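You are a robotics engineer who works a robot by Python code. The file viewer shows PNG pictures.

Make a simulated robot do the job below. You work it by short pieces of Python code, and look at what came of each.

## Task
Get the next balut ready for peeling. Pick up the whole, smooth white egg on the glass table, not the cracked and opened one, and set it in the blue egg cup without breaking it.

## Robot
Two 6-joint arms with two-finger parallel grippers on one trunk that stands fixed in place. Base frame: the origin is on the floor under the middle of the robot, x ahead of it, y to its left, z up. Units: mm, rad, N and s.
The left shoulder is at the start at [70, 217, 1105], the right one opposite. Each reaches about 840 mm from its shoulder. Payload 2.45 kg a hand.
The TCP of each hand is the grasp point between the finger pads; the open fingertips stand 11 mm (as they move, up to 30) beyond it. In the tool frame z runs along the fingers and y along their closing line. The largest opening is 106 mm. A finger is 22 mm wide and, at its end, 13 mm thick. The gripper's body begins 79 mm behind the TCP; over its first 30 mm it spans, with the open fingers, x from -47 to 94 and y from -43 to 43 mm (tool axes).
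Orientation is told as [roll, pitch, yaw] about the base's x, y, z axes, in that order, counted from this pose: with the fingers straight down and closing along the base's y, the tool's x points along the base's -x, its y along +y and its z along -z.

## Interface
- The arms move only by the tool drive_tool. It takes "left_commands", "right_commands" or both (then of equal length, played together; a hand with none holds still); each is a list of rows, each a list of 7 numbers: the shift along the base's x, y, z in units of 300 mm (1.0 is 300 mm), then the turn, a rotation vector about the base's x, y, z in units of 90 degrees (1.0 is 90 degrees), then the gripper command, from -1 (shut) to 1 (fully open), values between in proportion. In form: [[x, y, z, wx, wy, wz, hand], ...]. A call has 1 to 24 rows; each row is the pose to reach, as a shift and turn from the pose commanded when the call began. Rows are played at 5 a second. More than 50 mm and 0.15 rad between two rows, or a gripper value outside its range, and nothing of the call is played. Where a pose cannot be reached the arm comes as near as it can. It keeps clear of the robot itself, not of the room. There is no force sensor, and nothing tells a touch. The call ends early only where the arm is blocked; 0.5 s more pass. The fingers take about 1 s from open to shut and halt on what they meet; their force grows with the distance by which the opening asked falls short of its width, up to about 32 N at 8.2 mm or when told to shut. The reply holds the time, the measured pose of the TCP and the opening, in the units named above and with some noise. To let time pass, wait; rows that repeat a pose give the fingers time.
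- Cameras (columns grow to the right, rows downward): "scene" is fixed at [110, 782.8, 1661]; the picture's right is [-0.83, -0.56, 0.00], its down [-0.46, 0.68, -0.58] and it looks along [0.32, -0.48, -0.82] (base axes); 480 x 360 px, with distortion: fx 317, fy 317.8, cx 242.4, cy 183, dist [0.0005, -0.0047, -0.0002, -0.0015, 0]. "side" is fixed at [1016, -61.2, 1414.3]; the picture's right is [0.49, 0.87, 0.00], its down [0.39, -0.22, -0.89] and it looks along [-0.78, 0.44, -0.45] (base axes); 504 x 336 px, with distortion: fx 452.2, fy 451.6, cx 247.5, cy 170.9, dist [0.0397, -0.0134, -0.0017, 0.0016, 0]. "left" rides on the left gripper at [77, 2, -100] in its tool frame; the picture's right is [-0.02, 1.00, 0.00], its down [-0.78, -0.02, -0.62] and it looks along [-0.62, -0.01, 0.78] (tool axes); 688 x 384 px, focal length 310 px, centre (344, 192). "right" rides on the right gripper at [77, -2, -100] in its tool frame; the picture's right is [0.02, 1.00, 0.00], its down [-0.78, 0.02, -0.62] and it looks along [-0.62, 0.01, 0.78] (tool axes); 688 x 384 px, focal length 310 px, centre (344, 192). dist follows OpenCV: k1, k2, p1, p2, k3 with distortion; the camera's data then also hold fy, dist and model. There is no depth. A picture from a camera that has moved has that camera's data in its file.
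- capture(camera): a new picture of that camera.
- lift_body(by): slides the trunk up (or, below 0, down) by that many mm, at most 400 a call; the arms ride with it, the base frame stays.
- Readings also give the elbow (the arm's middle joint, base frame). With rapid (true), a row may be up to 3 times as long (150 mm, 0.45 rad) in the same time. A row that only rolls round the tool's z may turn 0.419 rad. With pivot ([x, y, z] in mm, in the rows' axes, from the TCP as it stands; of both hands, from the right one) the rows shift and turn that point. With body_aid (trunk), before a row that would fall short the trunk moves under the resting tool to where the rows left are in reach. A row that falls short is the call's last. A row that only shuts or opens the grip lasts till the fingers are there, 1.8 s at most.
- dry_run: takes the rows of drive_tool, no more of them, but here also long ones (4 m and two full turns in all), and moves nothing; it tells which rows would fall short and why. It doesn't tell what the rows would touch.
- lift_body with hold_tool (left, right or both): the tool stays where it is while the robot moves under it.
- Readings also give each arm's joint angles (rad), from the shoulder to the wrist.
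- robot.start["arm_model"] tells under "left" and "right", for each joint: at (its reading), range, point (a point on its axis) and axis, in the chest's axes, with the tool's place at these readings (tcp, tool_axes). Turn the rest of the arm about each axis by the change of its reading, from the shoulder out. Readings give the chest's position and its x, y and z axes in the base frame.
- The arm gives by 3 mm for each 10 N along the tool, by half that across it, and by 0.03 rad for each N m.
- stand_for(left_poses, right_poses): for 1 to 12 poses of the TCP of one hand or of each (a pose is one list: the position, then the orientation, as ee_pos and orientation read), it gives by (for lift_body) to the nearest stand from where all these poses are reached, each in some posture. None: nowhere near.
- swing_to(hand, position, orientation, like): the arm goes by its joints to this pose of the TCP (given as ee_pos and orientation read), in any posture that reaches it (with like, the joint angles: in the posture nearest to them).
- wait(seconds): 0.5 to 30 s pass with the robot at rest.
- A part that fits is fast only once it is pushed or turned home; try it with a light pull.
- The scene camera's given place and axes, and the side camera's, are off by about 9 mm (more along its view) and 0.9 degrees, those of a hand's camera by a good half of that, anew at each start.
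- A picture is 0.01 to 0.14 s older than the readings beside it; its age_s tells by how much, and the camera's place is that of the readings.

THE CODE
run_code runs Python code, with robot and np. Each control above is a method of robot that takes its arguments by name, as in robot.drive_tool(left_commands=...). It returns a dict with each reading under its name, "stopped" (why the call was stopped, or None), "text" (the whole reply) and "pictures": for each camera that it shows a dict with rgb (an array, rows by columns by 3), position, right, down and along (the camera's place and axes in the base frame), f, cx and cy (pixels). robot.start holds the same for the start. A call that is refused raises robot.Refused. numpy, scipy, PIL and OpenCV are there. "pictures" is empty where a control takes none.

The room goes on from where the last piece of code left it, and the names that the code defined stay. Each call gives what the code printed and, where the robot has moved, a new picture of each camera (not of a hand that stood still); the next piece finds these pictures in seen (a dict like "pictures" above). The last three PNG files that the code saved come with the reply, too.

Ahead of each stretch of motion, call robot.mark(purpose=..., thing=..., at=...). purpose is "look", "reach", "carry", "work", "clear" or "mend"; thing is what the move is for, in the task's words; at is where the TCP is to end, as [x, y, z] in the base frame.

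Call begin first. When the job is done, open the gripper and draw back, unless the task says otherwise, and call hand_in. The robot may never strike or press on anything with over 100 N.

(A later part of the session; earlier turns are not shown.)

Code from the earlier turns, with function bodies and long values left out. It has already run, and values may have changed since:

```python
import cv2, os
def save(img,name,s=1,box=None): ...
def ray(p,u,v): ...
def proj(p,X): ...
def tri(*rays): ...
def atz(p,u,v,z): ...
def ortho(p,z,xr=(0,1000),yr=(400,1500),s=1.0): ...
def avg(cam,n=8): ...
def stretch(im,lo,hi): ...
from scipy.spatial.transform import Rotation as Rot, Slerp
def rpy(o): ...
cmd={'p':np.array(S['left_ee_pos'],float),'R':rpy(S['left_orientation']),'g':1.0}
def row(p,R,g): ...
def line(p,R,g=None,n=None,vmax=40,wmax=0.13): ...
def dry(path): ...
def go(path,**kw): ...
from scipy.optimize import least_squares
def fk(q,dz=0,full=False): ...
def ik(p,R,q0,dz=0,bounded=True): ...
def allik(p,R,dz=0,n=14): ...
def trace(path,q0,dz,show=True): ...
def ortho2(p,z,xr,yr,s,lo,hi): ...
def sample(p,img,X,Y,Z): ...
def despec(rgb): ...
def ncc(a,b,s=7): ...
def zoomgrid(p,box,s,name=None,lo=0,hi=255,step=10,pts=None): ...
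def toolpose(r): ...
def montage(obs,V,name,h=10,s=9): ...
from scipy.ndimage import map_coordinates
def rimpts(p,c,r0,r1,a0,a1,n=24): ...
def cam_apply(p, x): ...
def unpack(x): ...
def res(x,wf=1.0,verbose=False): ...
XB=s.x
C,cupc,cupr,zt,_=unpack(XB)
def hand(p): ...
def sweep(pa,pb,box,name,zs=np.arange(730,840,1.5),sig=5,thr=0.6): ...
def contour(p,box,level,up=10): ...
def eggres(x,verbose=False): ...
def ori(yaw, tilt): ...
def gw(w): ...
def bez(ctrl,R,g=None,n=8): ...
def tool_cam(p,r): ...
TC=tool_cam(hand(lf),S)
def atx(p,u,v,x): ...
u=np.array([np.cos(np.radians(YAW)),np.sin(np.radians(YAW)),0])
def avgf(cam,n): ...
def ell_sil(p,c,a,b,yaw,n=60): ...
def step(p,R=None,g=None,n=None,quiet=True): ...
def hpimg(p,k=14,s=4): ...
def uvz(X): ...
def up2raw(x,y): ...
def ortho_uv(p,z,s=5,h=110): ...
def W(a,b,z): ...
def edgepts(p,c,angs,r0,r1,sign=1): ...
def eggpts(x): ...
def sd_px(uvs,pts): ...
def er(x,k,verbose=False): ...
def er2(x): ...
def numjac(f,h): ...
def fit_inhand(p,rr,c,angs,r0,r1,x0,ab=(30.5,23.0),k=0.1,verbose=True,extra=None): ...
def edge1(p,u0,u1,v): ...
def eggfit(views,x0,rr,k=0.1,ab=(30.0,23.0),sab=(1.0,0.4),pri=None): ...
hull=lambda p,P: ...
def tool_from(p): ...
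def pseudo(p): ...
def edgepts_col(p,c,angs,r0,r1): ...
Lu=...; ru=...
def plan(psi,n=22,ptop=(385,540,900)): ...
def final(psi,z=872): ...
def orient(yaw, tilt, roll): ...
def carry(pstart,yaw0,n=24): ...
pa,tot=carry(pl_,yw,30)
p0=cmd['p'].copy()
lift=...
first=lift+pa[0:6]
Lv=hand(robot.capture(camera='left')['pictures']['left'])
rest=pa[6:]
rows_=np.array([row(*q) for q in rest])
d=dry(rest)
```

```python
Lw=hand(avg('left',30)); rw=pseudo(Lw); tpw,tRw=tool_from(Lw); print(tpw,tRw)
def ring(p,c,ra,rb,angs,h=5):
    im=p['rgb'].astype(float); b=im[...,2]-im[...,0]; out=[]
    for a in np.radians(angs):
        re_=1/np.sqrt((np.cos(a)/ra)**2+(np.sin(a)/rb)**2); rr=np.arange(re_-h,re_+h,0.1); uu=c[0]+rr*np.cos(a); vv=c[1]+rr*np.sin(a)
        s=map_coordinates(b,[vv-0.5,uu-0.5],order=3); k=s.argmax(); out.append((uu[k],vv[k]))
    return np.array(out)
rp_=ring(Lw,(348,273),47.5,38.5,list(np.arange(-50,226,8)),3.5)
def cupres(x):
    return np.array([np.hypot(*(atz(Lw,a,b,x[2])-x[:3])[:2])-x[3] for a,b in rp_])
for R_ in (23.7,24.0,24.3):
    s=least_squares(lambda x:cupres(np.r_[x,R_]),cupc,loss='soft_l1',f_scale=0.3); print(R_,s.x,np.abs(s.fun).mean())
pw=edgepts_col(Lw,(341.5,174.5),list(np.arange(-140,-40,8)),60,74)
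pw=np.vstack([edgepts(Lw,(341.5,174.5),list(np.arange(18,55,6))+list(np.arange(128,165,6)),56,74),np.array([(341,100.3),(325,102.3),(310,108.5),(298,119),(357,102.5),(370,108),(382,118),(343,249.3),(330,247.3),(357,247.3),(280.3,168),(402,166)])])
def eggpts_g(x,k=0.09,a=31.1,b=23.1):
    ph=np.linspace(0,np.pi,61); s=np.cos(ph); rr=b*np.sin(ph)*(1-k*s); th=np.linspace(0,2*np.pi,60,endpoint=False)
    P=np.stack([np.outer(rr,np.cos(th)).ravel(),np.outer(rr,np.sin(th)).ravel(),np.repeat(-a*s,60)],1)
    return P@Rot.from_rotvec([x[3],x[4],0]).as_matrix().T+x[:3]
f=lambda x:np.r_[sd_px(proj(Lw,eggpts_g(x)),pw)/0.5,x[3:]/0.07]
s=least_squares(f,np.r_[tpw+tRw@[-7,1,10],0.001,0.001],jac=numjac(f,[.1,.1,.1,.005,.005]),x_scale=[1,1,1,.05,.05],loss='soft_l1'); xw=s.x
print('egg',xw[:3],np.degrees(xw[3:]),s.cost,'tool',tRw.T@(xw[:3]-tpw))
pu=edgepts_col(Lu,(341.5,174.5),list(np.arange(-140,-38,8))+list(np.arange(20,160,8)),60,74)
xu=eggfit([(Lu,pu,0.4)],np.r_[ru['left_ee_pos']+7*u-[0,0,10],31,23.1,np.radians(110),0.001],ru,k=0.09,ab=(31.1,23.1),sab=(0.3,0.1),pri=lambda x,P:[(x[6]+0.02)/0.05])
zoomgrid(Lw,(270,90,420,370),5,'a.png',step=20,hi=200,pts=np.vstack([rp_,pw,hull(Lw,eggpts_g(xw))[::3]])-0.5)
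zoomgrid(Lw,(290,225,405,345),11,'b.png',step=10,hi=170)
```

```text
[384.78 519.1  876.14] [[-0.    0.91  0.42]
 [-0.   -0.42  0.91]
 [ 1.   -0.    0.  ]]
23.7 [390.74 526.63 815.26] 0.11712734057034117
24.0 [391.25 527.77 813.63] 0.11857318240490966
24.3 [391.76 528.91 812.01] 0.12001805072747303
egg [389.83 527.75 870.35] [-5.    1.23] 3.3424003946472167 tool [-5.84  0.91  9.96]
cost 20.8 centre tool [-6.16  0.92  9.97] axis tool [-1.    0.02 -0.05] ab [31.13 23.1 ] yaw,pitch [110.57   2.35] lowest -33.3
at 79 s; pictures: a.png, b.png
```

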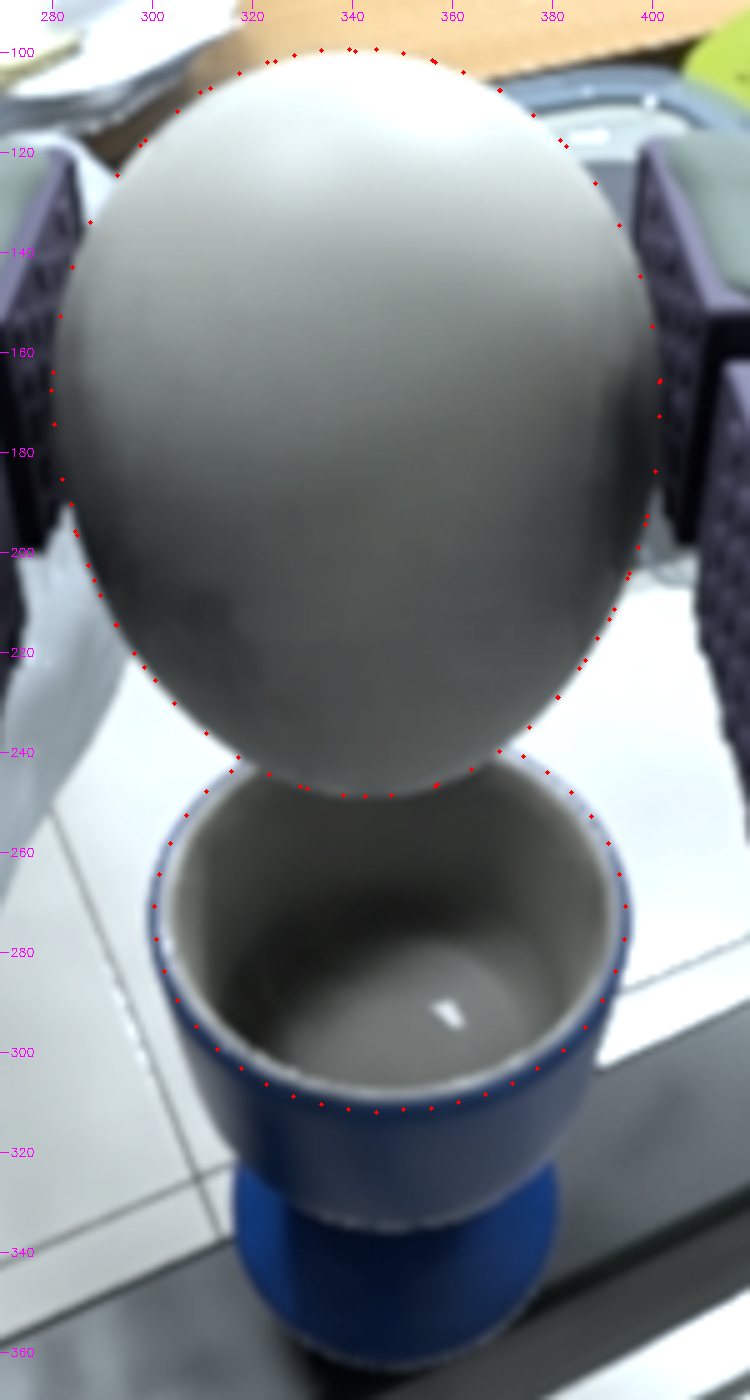

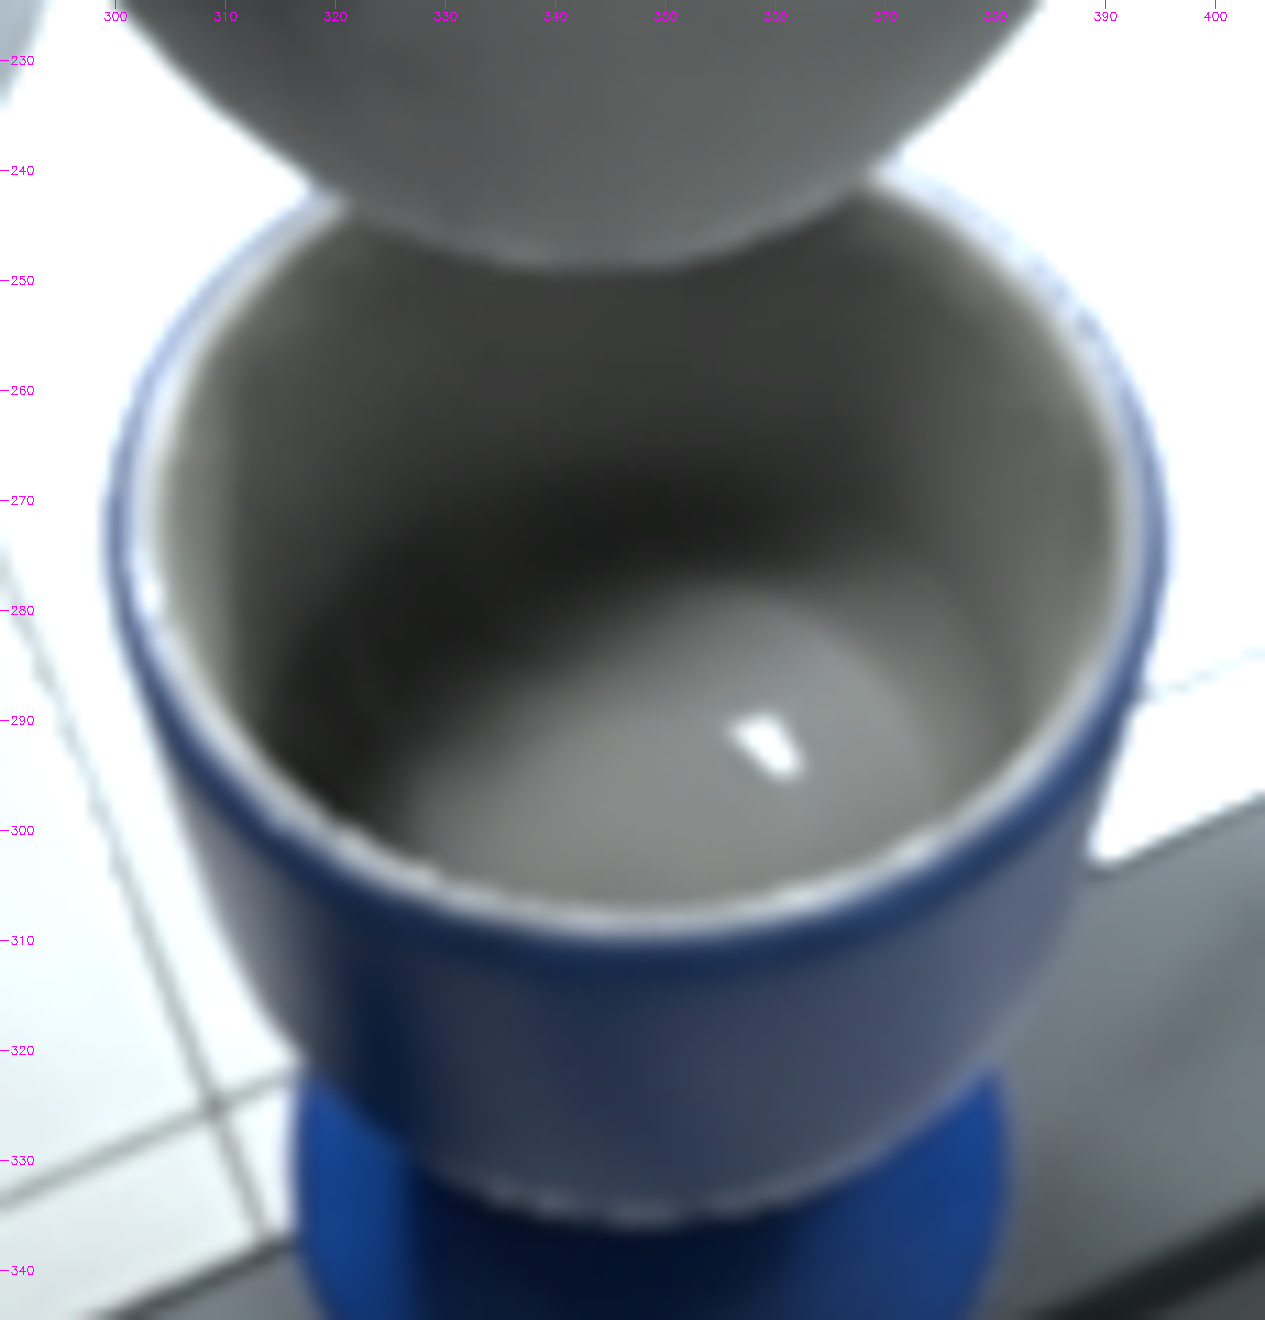

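```python
print(cmd['p'],cmd['g'],gw(44))
print(xw, tpw)
from PIL import Image
for c in ('left','side','scene'):
    p=robot.capture(camera=c)
    pic=p['pictures'][c] if 'pictures' in p else p
    Image.fromarray(pic['rgb']).resize((pic['rgb'].shape[1]*2,pic['rgb'].shape[0]*2),Image.LANCZOS).save(f'now_{c}.png')
print(p['text'])
```

```text
[389.6  518.32 875.  ] -0.16981132075471694 -0.16981132075471694
[389.83 527.75 870.35  -0.09   0.02] [384.78 519.1  876.14]
taken
at 79 s; pictures: now_left.png, now_side.png, now_scene.png
```

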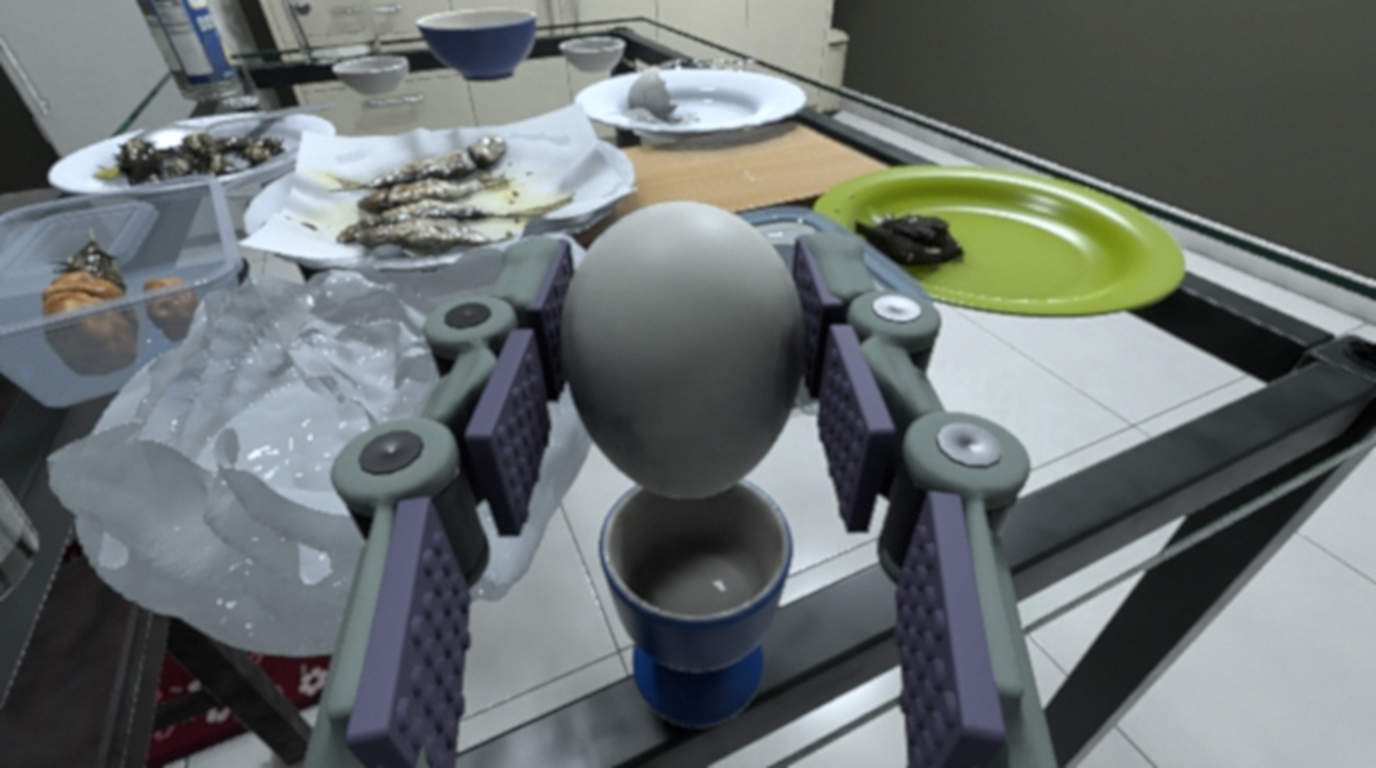

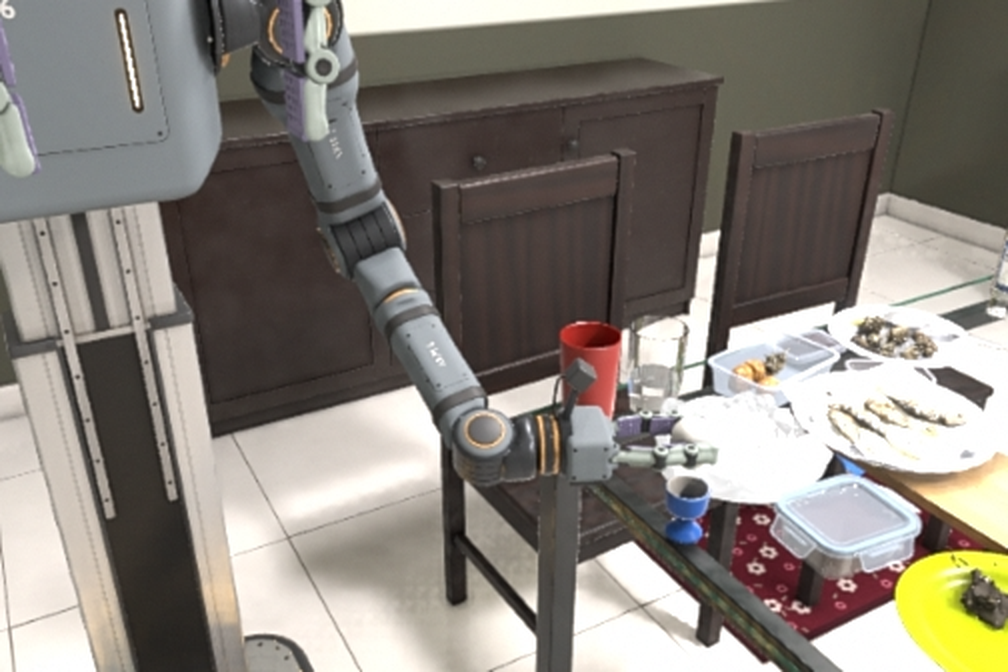

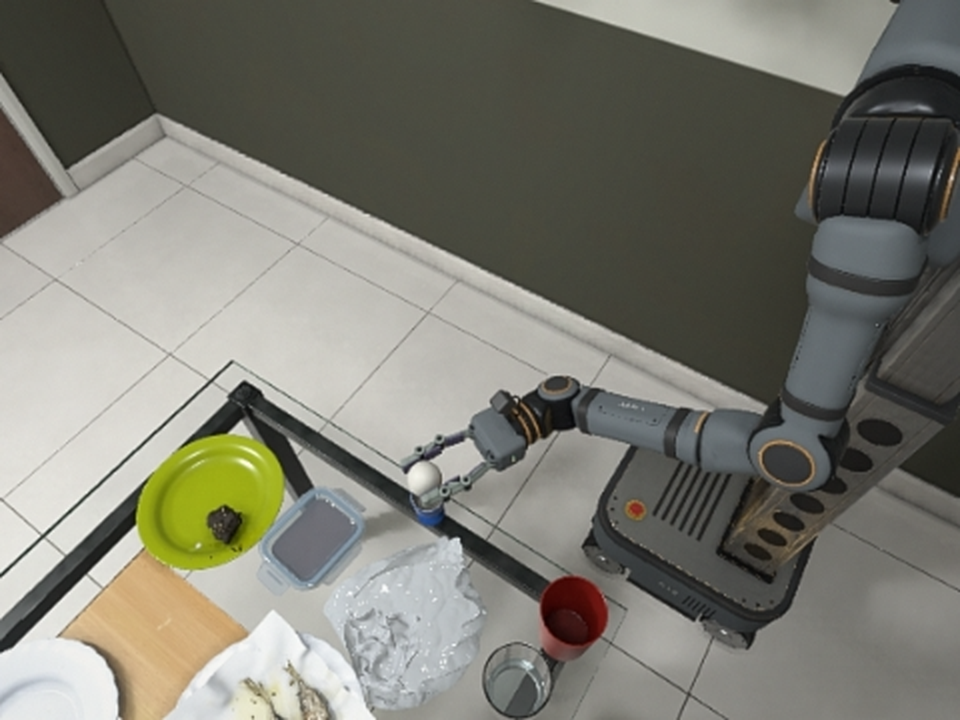

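```python
robot.mark(purpose="carry",thing="whole white egg",at=[388,519,825])
tgt=cmd['p']+np.array([1.5,0,-43])
path=line(tgt,cmd['R'],n=8)
r=go(path)
Lx=hand(avg('left',8))
print(tool_from(avg('left',2))[0])
save(Lx['rgb'],'l.png',2)
sdp=avg('side',6); scp=avg('scene',6)
save(sdp['rgb'],'sd.png',8,(290,200,390,290))
save(scp['rgb'],'sc.png',8,(170,210,270,290))
```

```text
clock: 81.3
left_ee_pos: [389.9, 518.0, 832.5]
left_orientation: [3.078, 1.566, 1.071]
left_grip_width: 46.3
left_joint angles: [-0.237, 0.25, 0.0, 1.279, -1.574, -1.131, -0.983]
left_elbow: [30.7, 289.2, 1018.4]
right_ee_pos: [606.8, 4.7, 1320.4]
right_orientation: [-0.002, 0.003, -0.001]
right_grip_width: 105.9
right_joint angles: [1.934, -0.363, 0.0, 0.093, 0.138, -2.0, 0.398]
right_elbow: [322.4, -113.3, 1432.3]
left joints allow a turn about the tool's z of: [1.92, -3.84]
trunk travel left (down, up): [-777.0, 163.0]
chest position: [4.0, 1.6, 1304.7]
chest axes: [[1.0, 0.0, -0.0028], [0.0, 1.0, -0.0014], [0.0028, 0.0014, 1.0]]
[383.5  508.77 841.83]
at 81 s; pictures: scene, left, side, l.png, sd.png, sc.png
```

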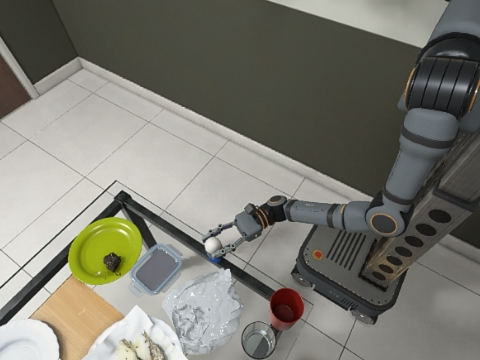

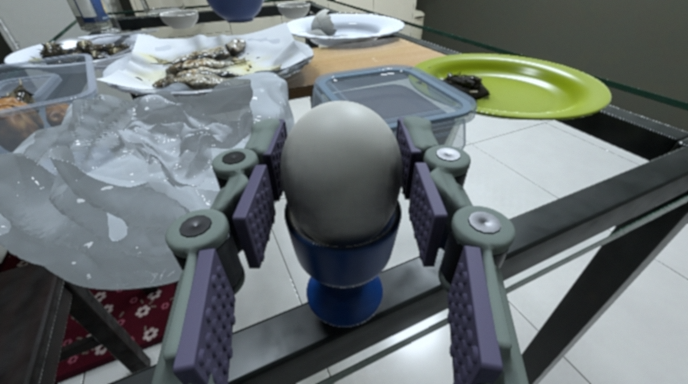

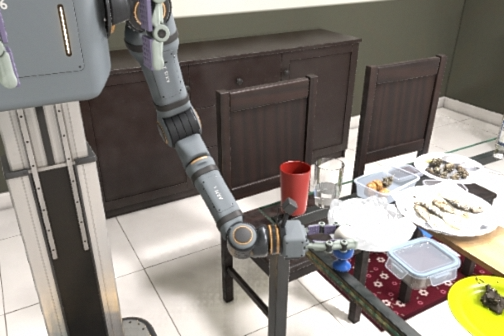

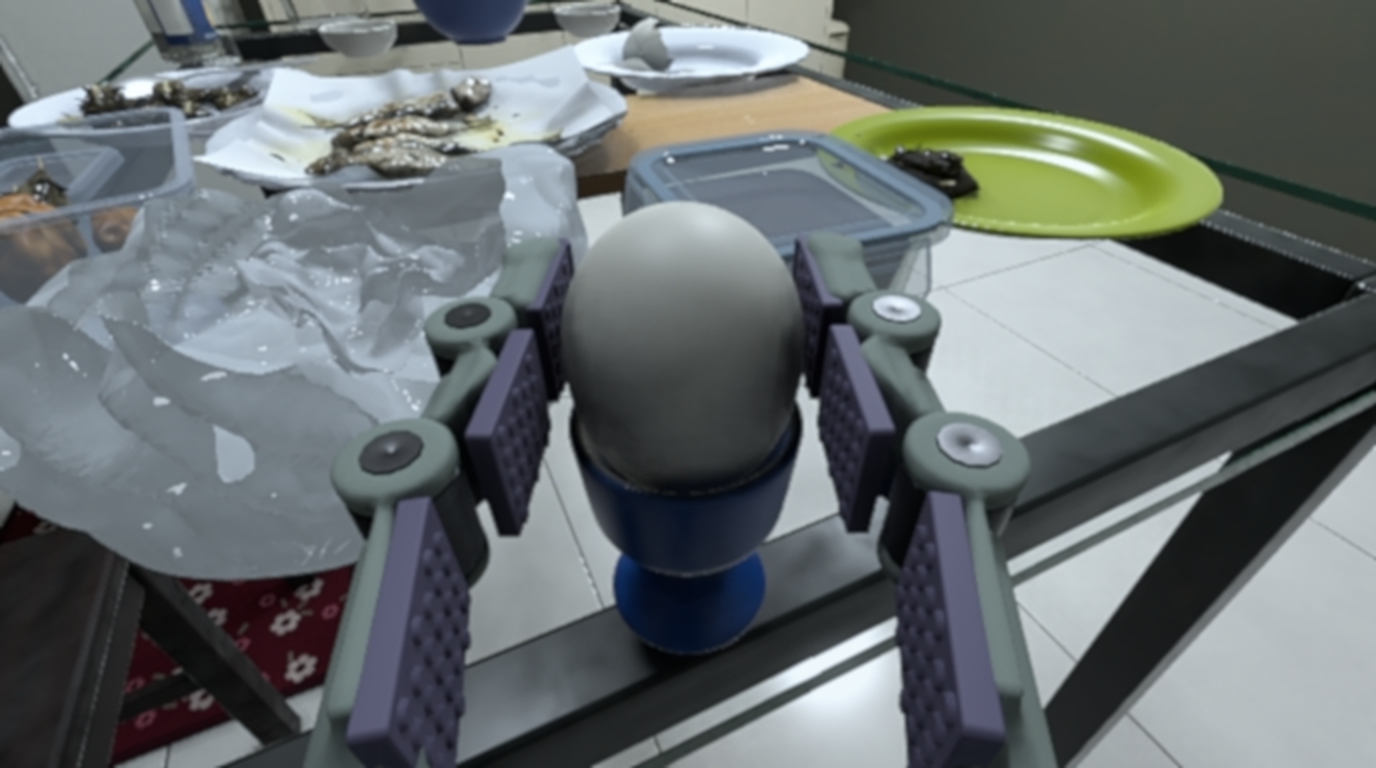

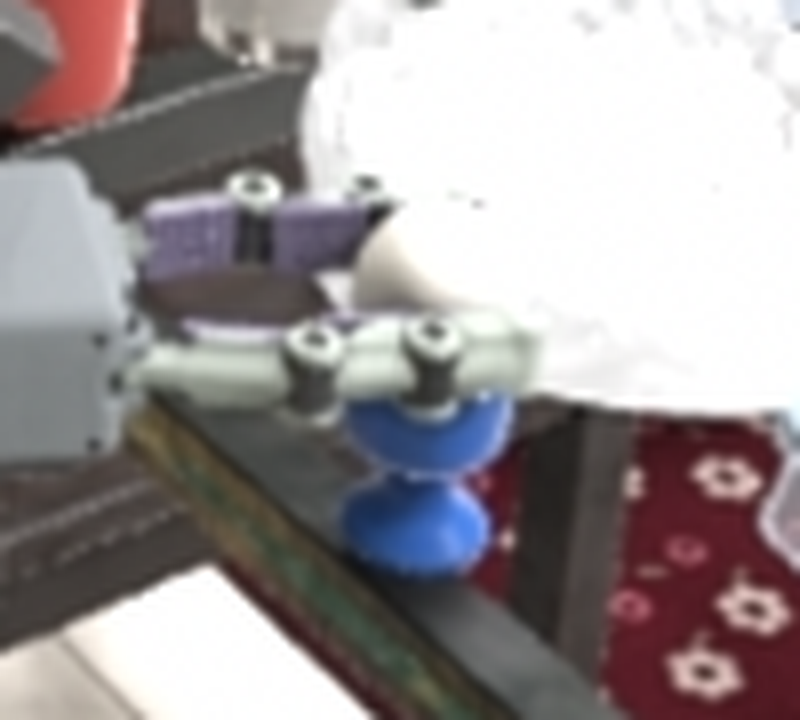

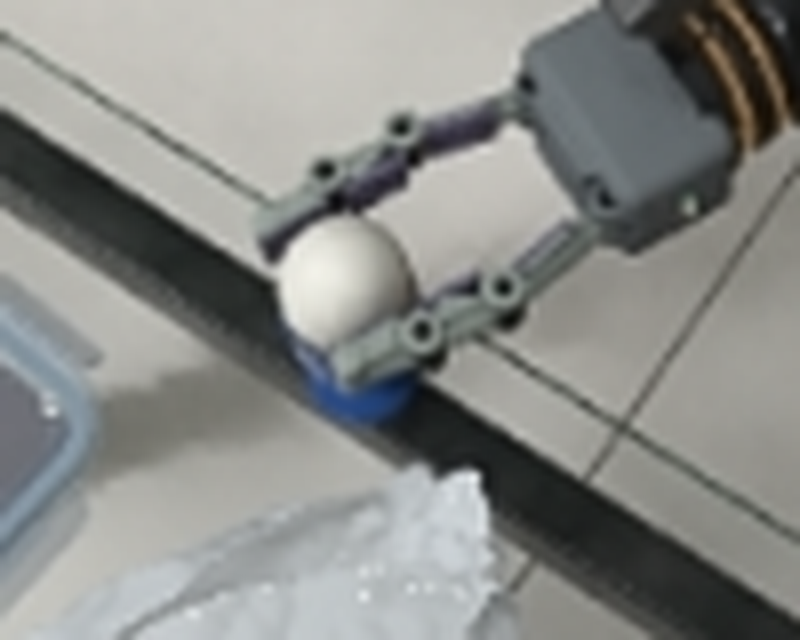

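```python
print(XB[:6]); print(TC['position'])
print(tool_from(Lx)[0], tool_from(Lw)[0])
zoomgrid(Lx,(260,170,430,335),7,'z.png',0,160)
```

```text
[ 0.73  0.18 14.14 -0.01 -0.    0.  ]
[ 67.76   3.76 -88.66]
[388.01 518.21 832.24] [384.78 519.1  876.14]
at 81 s; pictures: z.png
```

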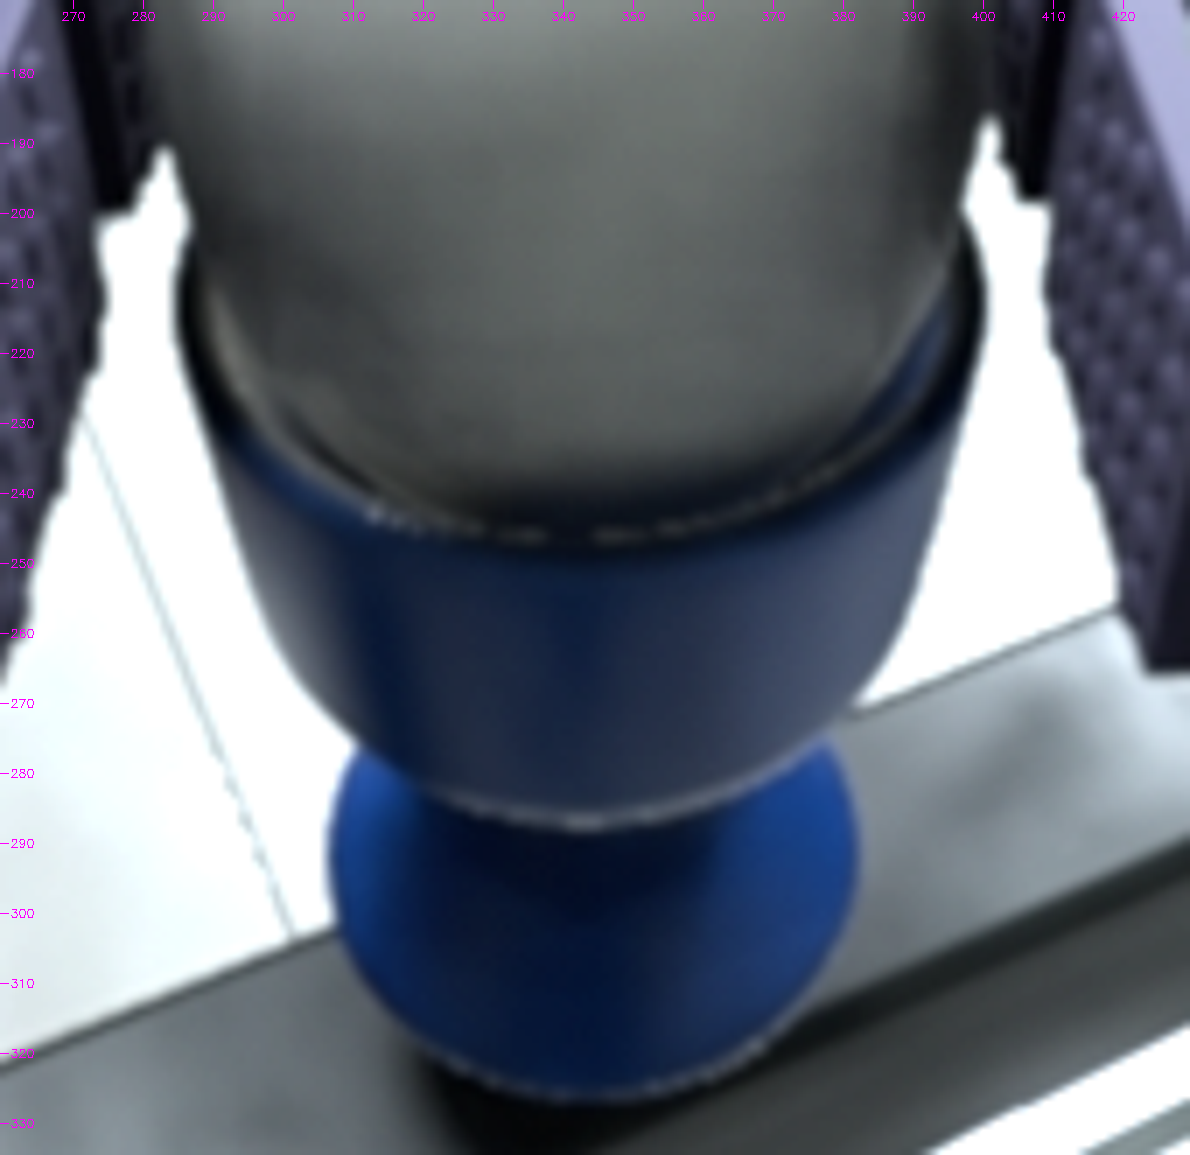

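```python
from scipy.optimize import least_squares
tpx,tRx=tool_from(Lx); tpw_,tRw=tool_from(Lw)
et=tRw.T@(xw[:3]-tpw_); ec=tpx+tRx@et
print('egg in tool',et,'egg',ec)
# dark ring centre-line points (px idx -> +0.5)
pts=np.array([(287,207),(286.8,214),(288.5,222),(293,231),(300,237.5),(310,243.3),(325,247.3),(343,248.6),(360,247),(375,242.5),(386,236.3),(393.5,228),(397.5,219),(398.3,212),(397.5,206)])+0.5
th=np.linspace(0,2*np.pi,360)
for R_ in (23.5,24,24.5):
    def res(x):
        P=np.stack([x[0]+R_*np.cos(th),x[1]+R_*np.sin(th),np.full_like(th,x[2])],1)
        return sd_px(proj(Lx,P),pts)
    s=least_squares(res,[391,527,813],diff_step=None,x_scale=1,jac='3-point',method='trf') if False else None
    from scipy.optimize import minimize
    m=minimize(lambda x:(res(x)**2).sum(),[391,527,813],method='Nelder-Mead',options=dict(xatol=0.01,fatol=1e-4,initial_simplex=np.array([391,527,813])+np.vstack([np.zeros(3),2*np.eye(3)])))
    print(R_,m.x,np.sqrt(m.fun/len(pts)), 'egg-rim',ec-m.x,' tool frame',tRx.T@(m.x-tpx))
# foot
fp=np.array([(306.3,292),(308,303),(313,312.5),(322,321),(333,326),(344,327.3),(357,325.3),(369,319),(378,308),(382.3,293),(381,283),(308,282)])+0.5
for z in (749,751,753):
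    P=np.array([atz(Lx,a,b,z) for a,b in fp])[:,:2]
    A=np.c_[2*P,np.ones(len(P))]; s=np.linalg.lstsq(A,(P**2).sum(1),rcond=None)[0]; print(z,s[:2],np.sqrt(s[2]+s[0]**2+s[1]**2))
```

```text
egg in tool [-5.84  0.91  9.96] egg [393.06 526.87 826.46]
23.5 [392.98 526.6  812.51] 0.5422228113089897 egg-rim [ 0.08  0.28 13.94]  tool frame [-19.78   0.97   9.6 ]
24 [393.82 528.52 810.66] 0.5422242072142515 egg-rim [-0.75 -1.65 15.8 ]  tool frame [-21.64   0.91  11.69]
24.5 [394.65 530.45 808.81] 0.5422260717014068 egg-rim [-1.58 -3.58 17.64]  tool frame [-23.5    0.85  13.78]
749 [393.02 528.74] 21.166433622458907
751 [392.5  527.51] 20.885180618807013
753 [391.98 526.28] 20.603927615146713
at 81 s; pictures: none, as the robot has not moved
```

```python
tgt=cmd['p']+np.array([0.1,0.2,-8])
r=go(line(tgt,cmd['R'],n=4))
Ly=hand(avg('left',8))
tpy,tRy=tool_from(Ly); print(tpy)
zoomgrid(Ly,(260,90,430,335),5,'z.png',0,180)
d=np.abs(Ly['rgb'].astype(int)-Lx['rgb'].astype(int)).sum(2).clip(0,255).astype(np.uint8)
save(d,'d.png',4,(240,80,450,340))
```

```text
clock: 82.4
left_ee_pos: [390.2, 519.9, 829.2]
left_orientation: [3.031, 1.558, 1.025]
left_grip_width: 46.3
left_joint angles: [-0.22, 0.246, 0.0, 1.243, -1.593, -1.131, -0.956]
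left_elbow: [34.3, 290.3, 1017.9]
right_ee_pos: [605.4, 4.5, 1319.0]
right_orientation: [-0.002, 0.001, -0.001]
right_grip_width: 105.9
right_joint angles: [1.93, -0.363, 0.0, 0.094, 0.136, -2.0, 0.398]
right_elbow: [322.4, -113.3, 1432.3]
left joints allow a turn about the tool's z of: [1.92, -3.84]
trunk travel left (down, up): [-777.0, 163.0]
chest position: [2.6, 0.8, 1304.5]
chest axes: [[1.0, 0.0001, -0.0015], [-0.0001, 1.0, -0.0001], [0.0015, 0.0001, 1.0]]
[387.16 519.02 828.92]
at 82 s; pictures: scene, side, z.png, d.png
```

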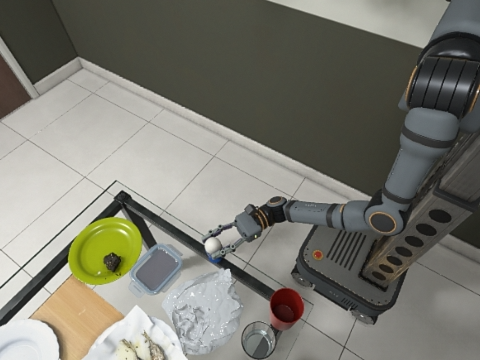

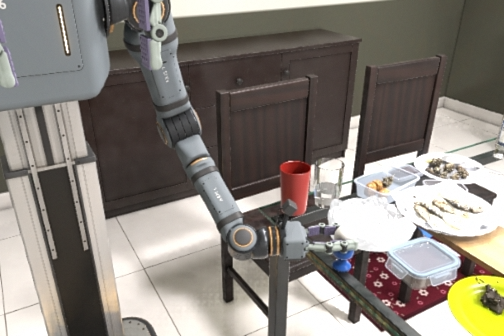

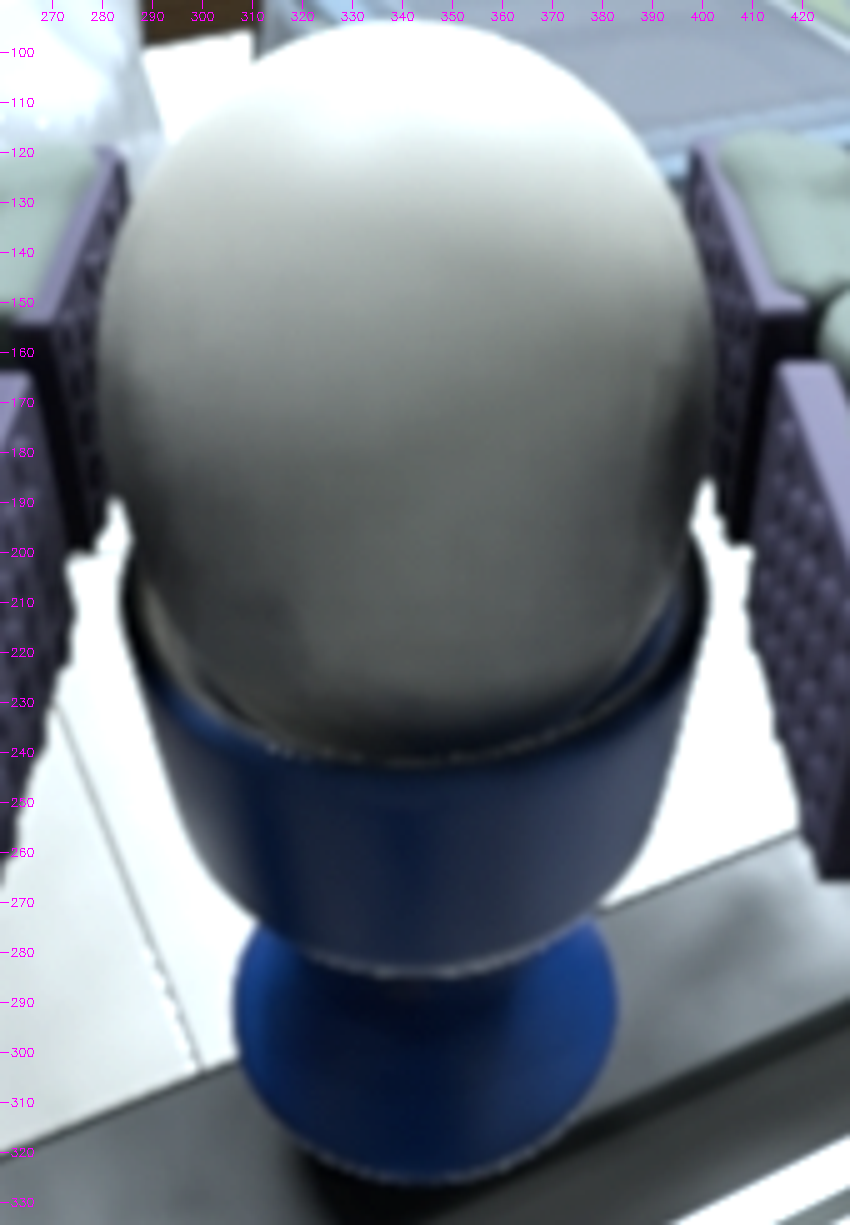

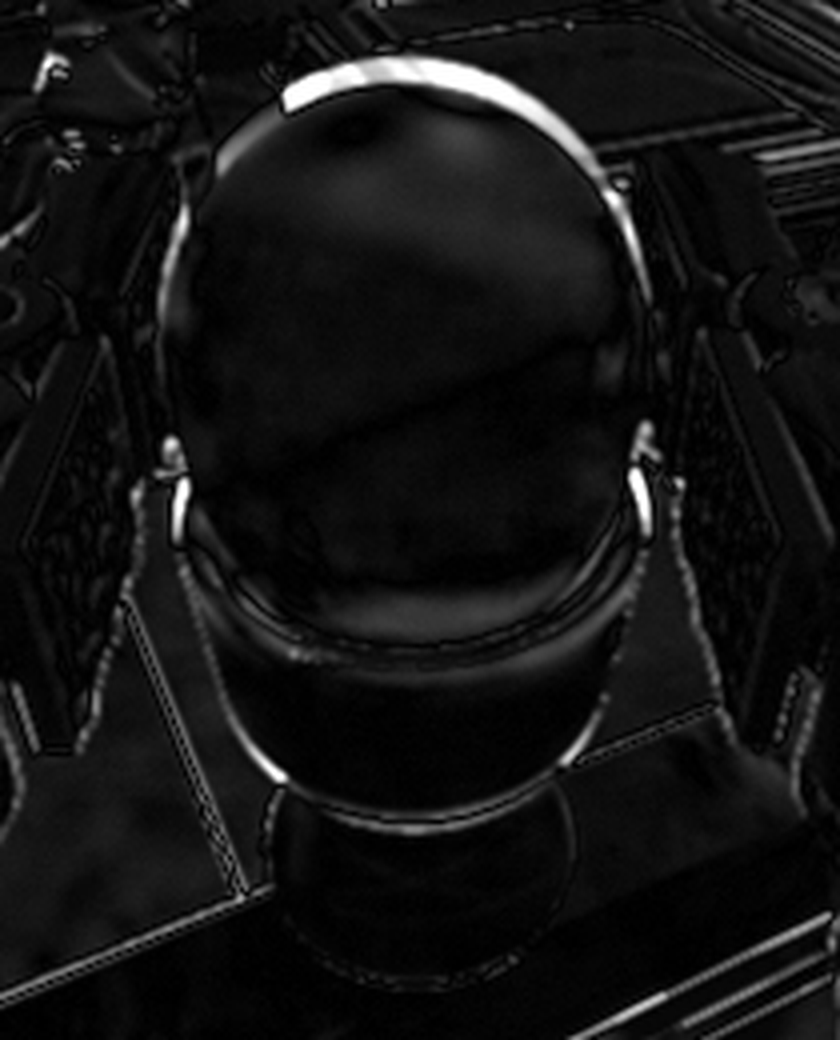

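```python
from scipy.ndimage import map_coordinates
def edge_pts(p,guess,c,h=4):
    im=p['rgb'].astype(float).mean(2); out=[]
    for (a,b) in guess:
        n=np.array([a,b])-c; n/=np.linalg.norm(n); t=np.arange(-h,h,0.1)
        s=map_coordinates(im,[b+n[1]*t-0.5,a+n[0]*t-0.5],order=3); g=np.abs(np.gradient(s)); k=g.argmax()
        out.append((a+n[0]*t[k],b+n[1]*t[k]))
    return np.array(out)
fp2=edge_pts(Ly,fp,np.array([344.5,292]),3); fp1=edge_pts(Lx,fp,np.array([344.5,292]),3)
for L_,f_ in ((Lx,fp1),(Ly,fp2)):
    P=np.array([atz(L_,a,b,750) for a,b in f_])[:,:2]
    A=np.c_[2*P,np.ones(len(P))]; s=np.linalg.lstsq(A,(P**2).sum(1),rcond=None)[0]; print('foot',s[:2],np.sqrt(s[2]+s[0]**2+s[1]**2))
pts2=np.array([(286,204),(285.7,211),(287.5,219),(292,227.5),(300,234.5),(310,239.8),(325,243.3),(343,244.4),(360,243),(375,238.5),(386,232.5),(394,224.5),(398.3,216),(399.3,209),(398.5,203)])+0.5
R_=23.7
for L_,pp in ((Lx,pts),(Ly,pts2)):
    def res(x):
        P=np.stack([x[0]+R_*np.cos(th),x[1]+R_*np.sin(th),np.full_like(th,x[2])],1)
        return sd_px(proj(L_,P),pp)
    m=minimize(lambda x:(res(x)**2).sum(),[391,527,813],method='Nelder-Mead',options=dict(xatol=0.01,fatol=1e-4,initial_simplex=np.array([391,527,813])+np.vstack([np.zeros(3),2*np.eye(3)])))
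    print('rim',m.x)
# egg outline
for L_,x0 in ((Lx,np.r_[ec,xw[3:]]),(Ly,np.r_[ec+[0,0,-0.5],xw[3:]])):
    uv=proj(L_,eggpts_g(x0)); hl=cv2.convexHull(uv.astype(np.float32))[:,0]; c=hl.mean(0)
    ang=np.degrees(np.arctan2(hl[:,1]-c[1],hl[:,0]-c[0]))
    g=hl[(hl[:,1]<197)][::2]
    e=edge_pts(L_,g,c,3.5)
    m=minimize(lambda x:np.minimum(sd_px(proj(L_,eggpts_g(np.r_[x,x0[3:]])),e)**2,1.5).sum(),x0[:3],method='Nelder-Mead',options=dict(xatol=0.02,fatol=1e-3,initial_simplex=x0[:3]+np.vstack([np.zeros(3),1*np.eye(3)])))
    print('egg',m.x,np.sqrt(m.fun/len(e)),len(e))
    zoomgrid(L_,(260,85,430,260),5,'e.png',0,255,pts=e-0.5)
sdq=avg('side',6); scq=avg('scene',6)
save(np.hstack([sdp['rgb'][200:290,300:380],sdq['rgb'][200:290,300:380]]),'sd.png',8)
save(np.hstack([scp['rgb'][215:285,180:260],scq['rgb'][215:285,180:260]]),'sc.png',8)
```

```text
foot [392.72 528.24] 20.987082474752473
foot [391.84 528.08] 20.851351914898945
rim [393.31 527.36 811.78]
rim [392.26 527.63 811.37]
egg [392.45 525.13 826.87] 0.5504025380144343 45
egg [391.81 526.47 825.74] 0.48976575543309225 48
at 82 s; pictures: e.png, sd.png, sc.png
```

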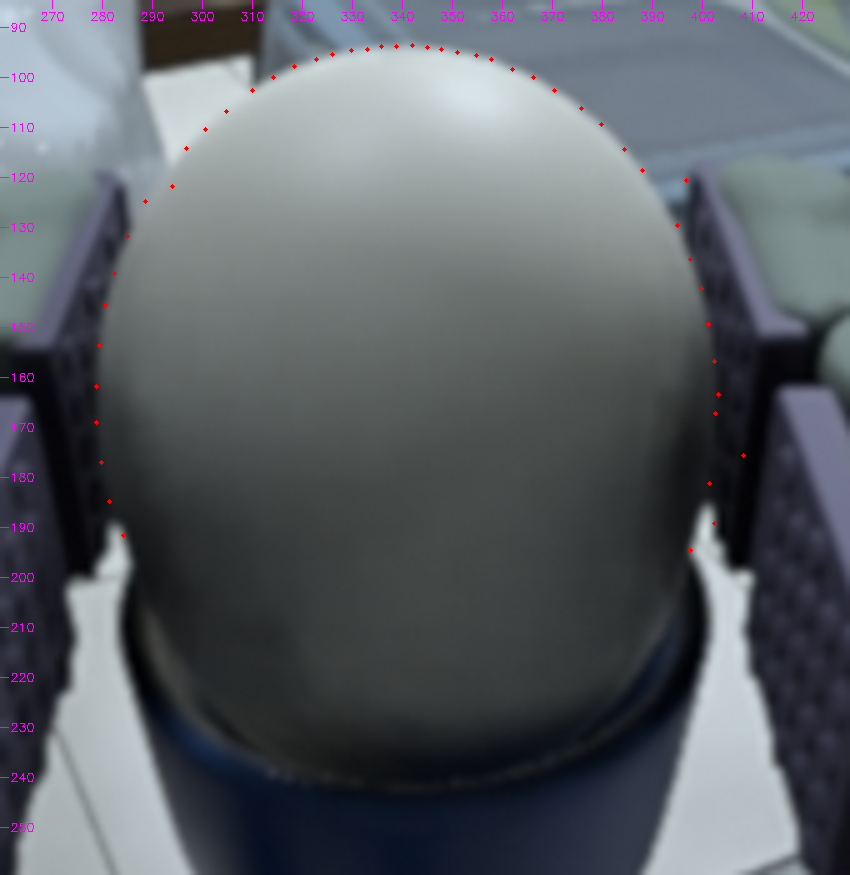

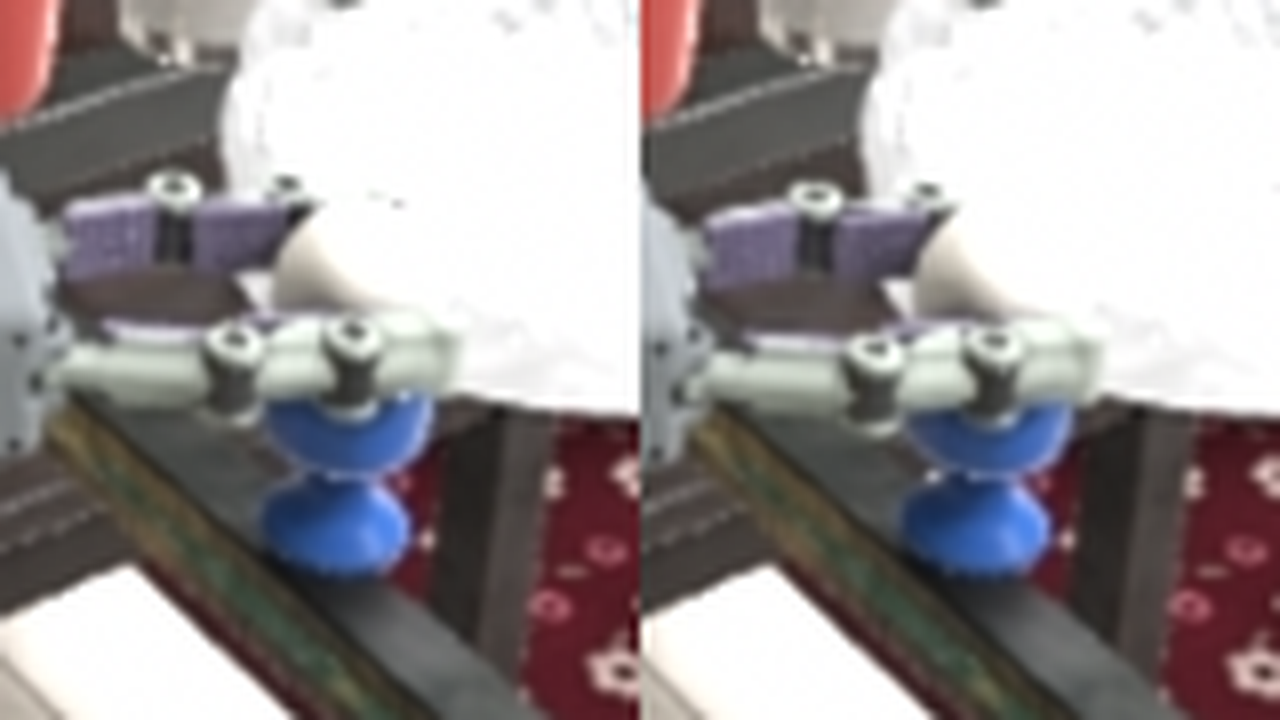

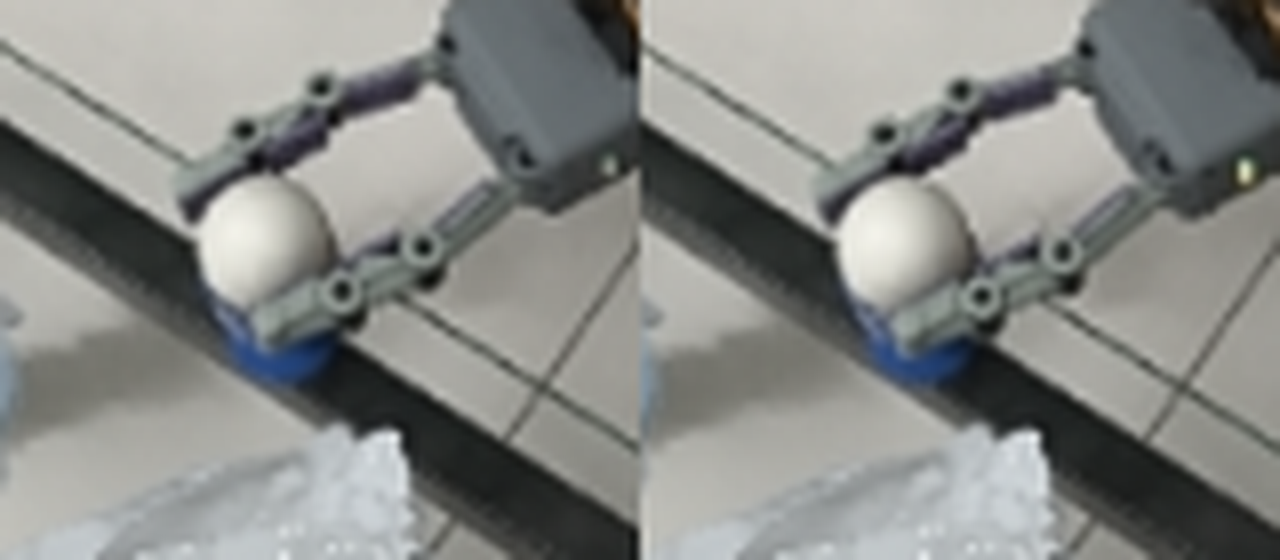

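```python
robot.mark(purpose="clear",thing="whole white egg",at=[390,519,829])
p0=cmd['p'].copy(); R_c=cmd['R']
path=[(p0+[0,0,2.5],R_c,gw(44)),(p0+[0,0,4],R_c,gw(48)),(p0+[0,0,4],R_c,gw(52)),(p0+[0,0,4],R_c,gw(58)),(p0+[0,0,4],R_c,gw(66))]
r=go(path)
Lz=hand(avg('left',8))
save(Lz['rgb'],'l.png',2)
```

```text
clock: 84.1
left_ee_pos: [390.8, 519.4, 828.5]
left_orientation: [1.798, 1.567, -0.21]
left_grip_width: 65.5
left_joint angles: [-0.229, 0.248, 0.0, 1.258, -1.578, -1.126, -0.97]
left_elbow: [31.9, 288.2, 1018.4]
right_ee_pos: [606.1, 4.7, 1319.9]
right_orientation: [-0.002, 0.003, -0.001]
right_grip_width: 105.9
right_joint angles: [1.932, -0.363, 0.0, 0.093, 0.138, -2.0, 0.398]
right_elbow: [322.4, -113.3, 1432.3]
left joints allow a turn about the tool's z of: [1.92, -3.84]
trunk travel left (down, up): [-777.0, 163.0]
chest position: [4.6, 3.0, 1304.0]
chest axes: [[1.0, 0.0, -0.0026], [0.0, 1.0, -0.0013], [0.0026, 0.0013, 1.0]]
at 84 s; pictures: scene, left, side, l.png
```

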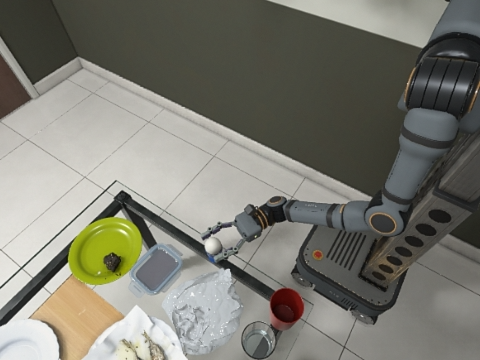

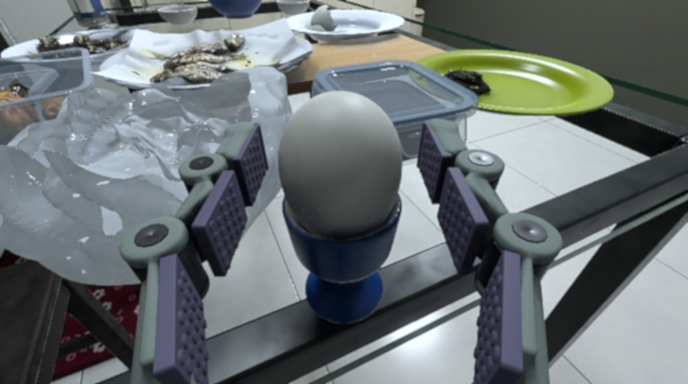

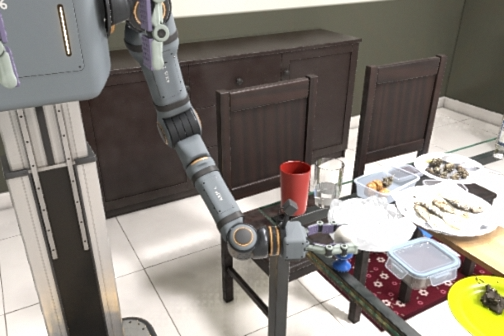

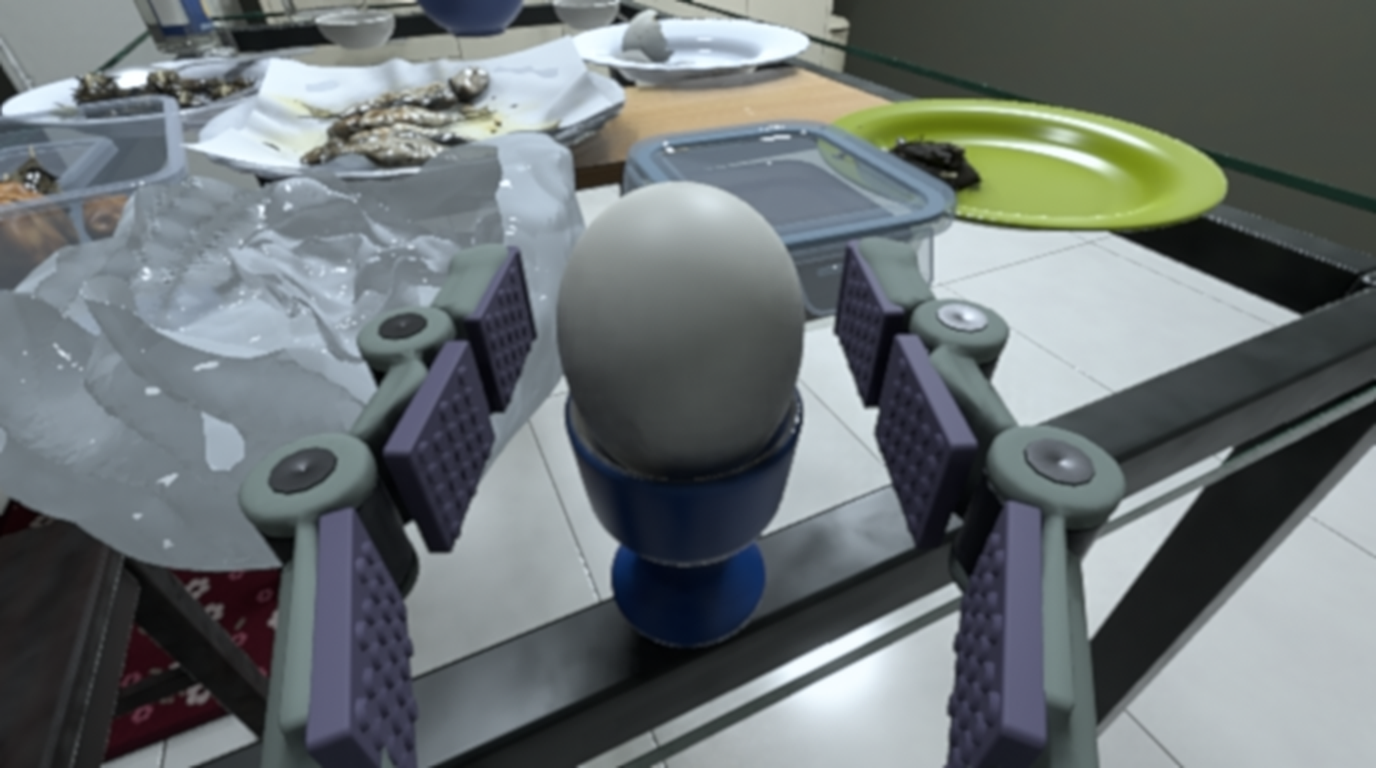

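```python
zt=cmd['R'].as_matrix()[:,2] if abs(cmd['R'].as_matrix()[2,2])<0.2 and False else np.array([np.cos(np.radians(65)),np.sin(np.radians(65)),0])
p0=cmd['p'].copy()
end=p0-zt*105+[0,0,95]
c1=p0-zt*65+[0,0,20]
n=8; t=np.linspace(0,1,n+1)[1:]; s=0.4*t+0.6*(1-np.cos(np.pi*t))/2
path=[((1-k)**2*p0+2*k*(1-k)*c1+k*k*end,cmd['R'],min(1.0,gw(66)+(1-gw(66))*min(1,(i+1)/5))) for i,k in enumerate(s)]
print(np.array([q[0] for q in path]))
d=robot.dry_run(left_commands=[row(*q) for q in path]); print(d['text'])
```

```text
[[387.25 510.05 831.21]
 [381.25 497.18 837.46]
 [373.97 481.57 847.59]
 [366.37 465.27 861.75]
 [359.34 450.2  878.9 ]
 [353.55 437.77 896.76]
 [349.34 428.75 912.37]
 [346.82 423.35 923.  ]]
every row is in reach
at 84 s; pictures: scene, side
```

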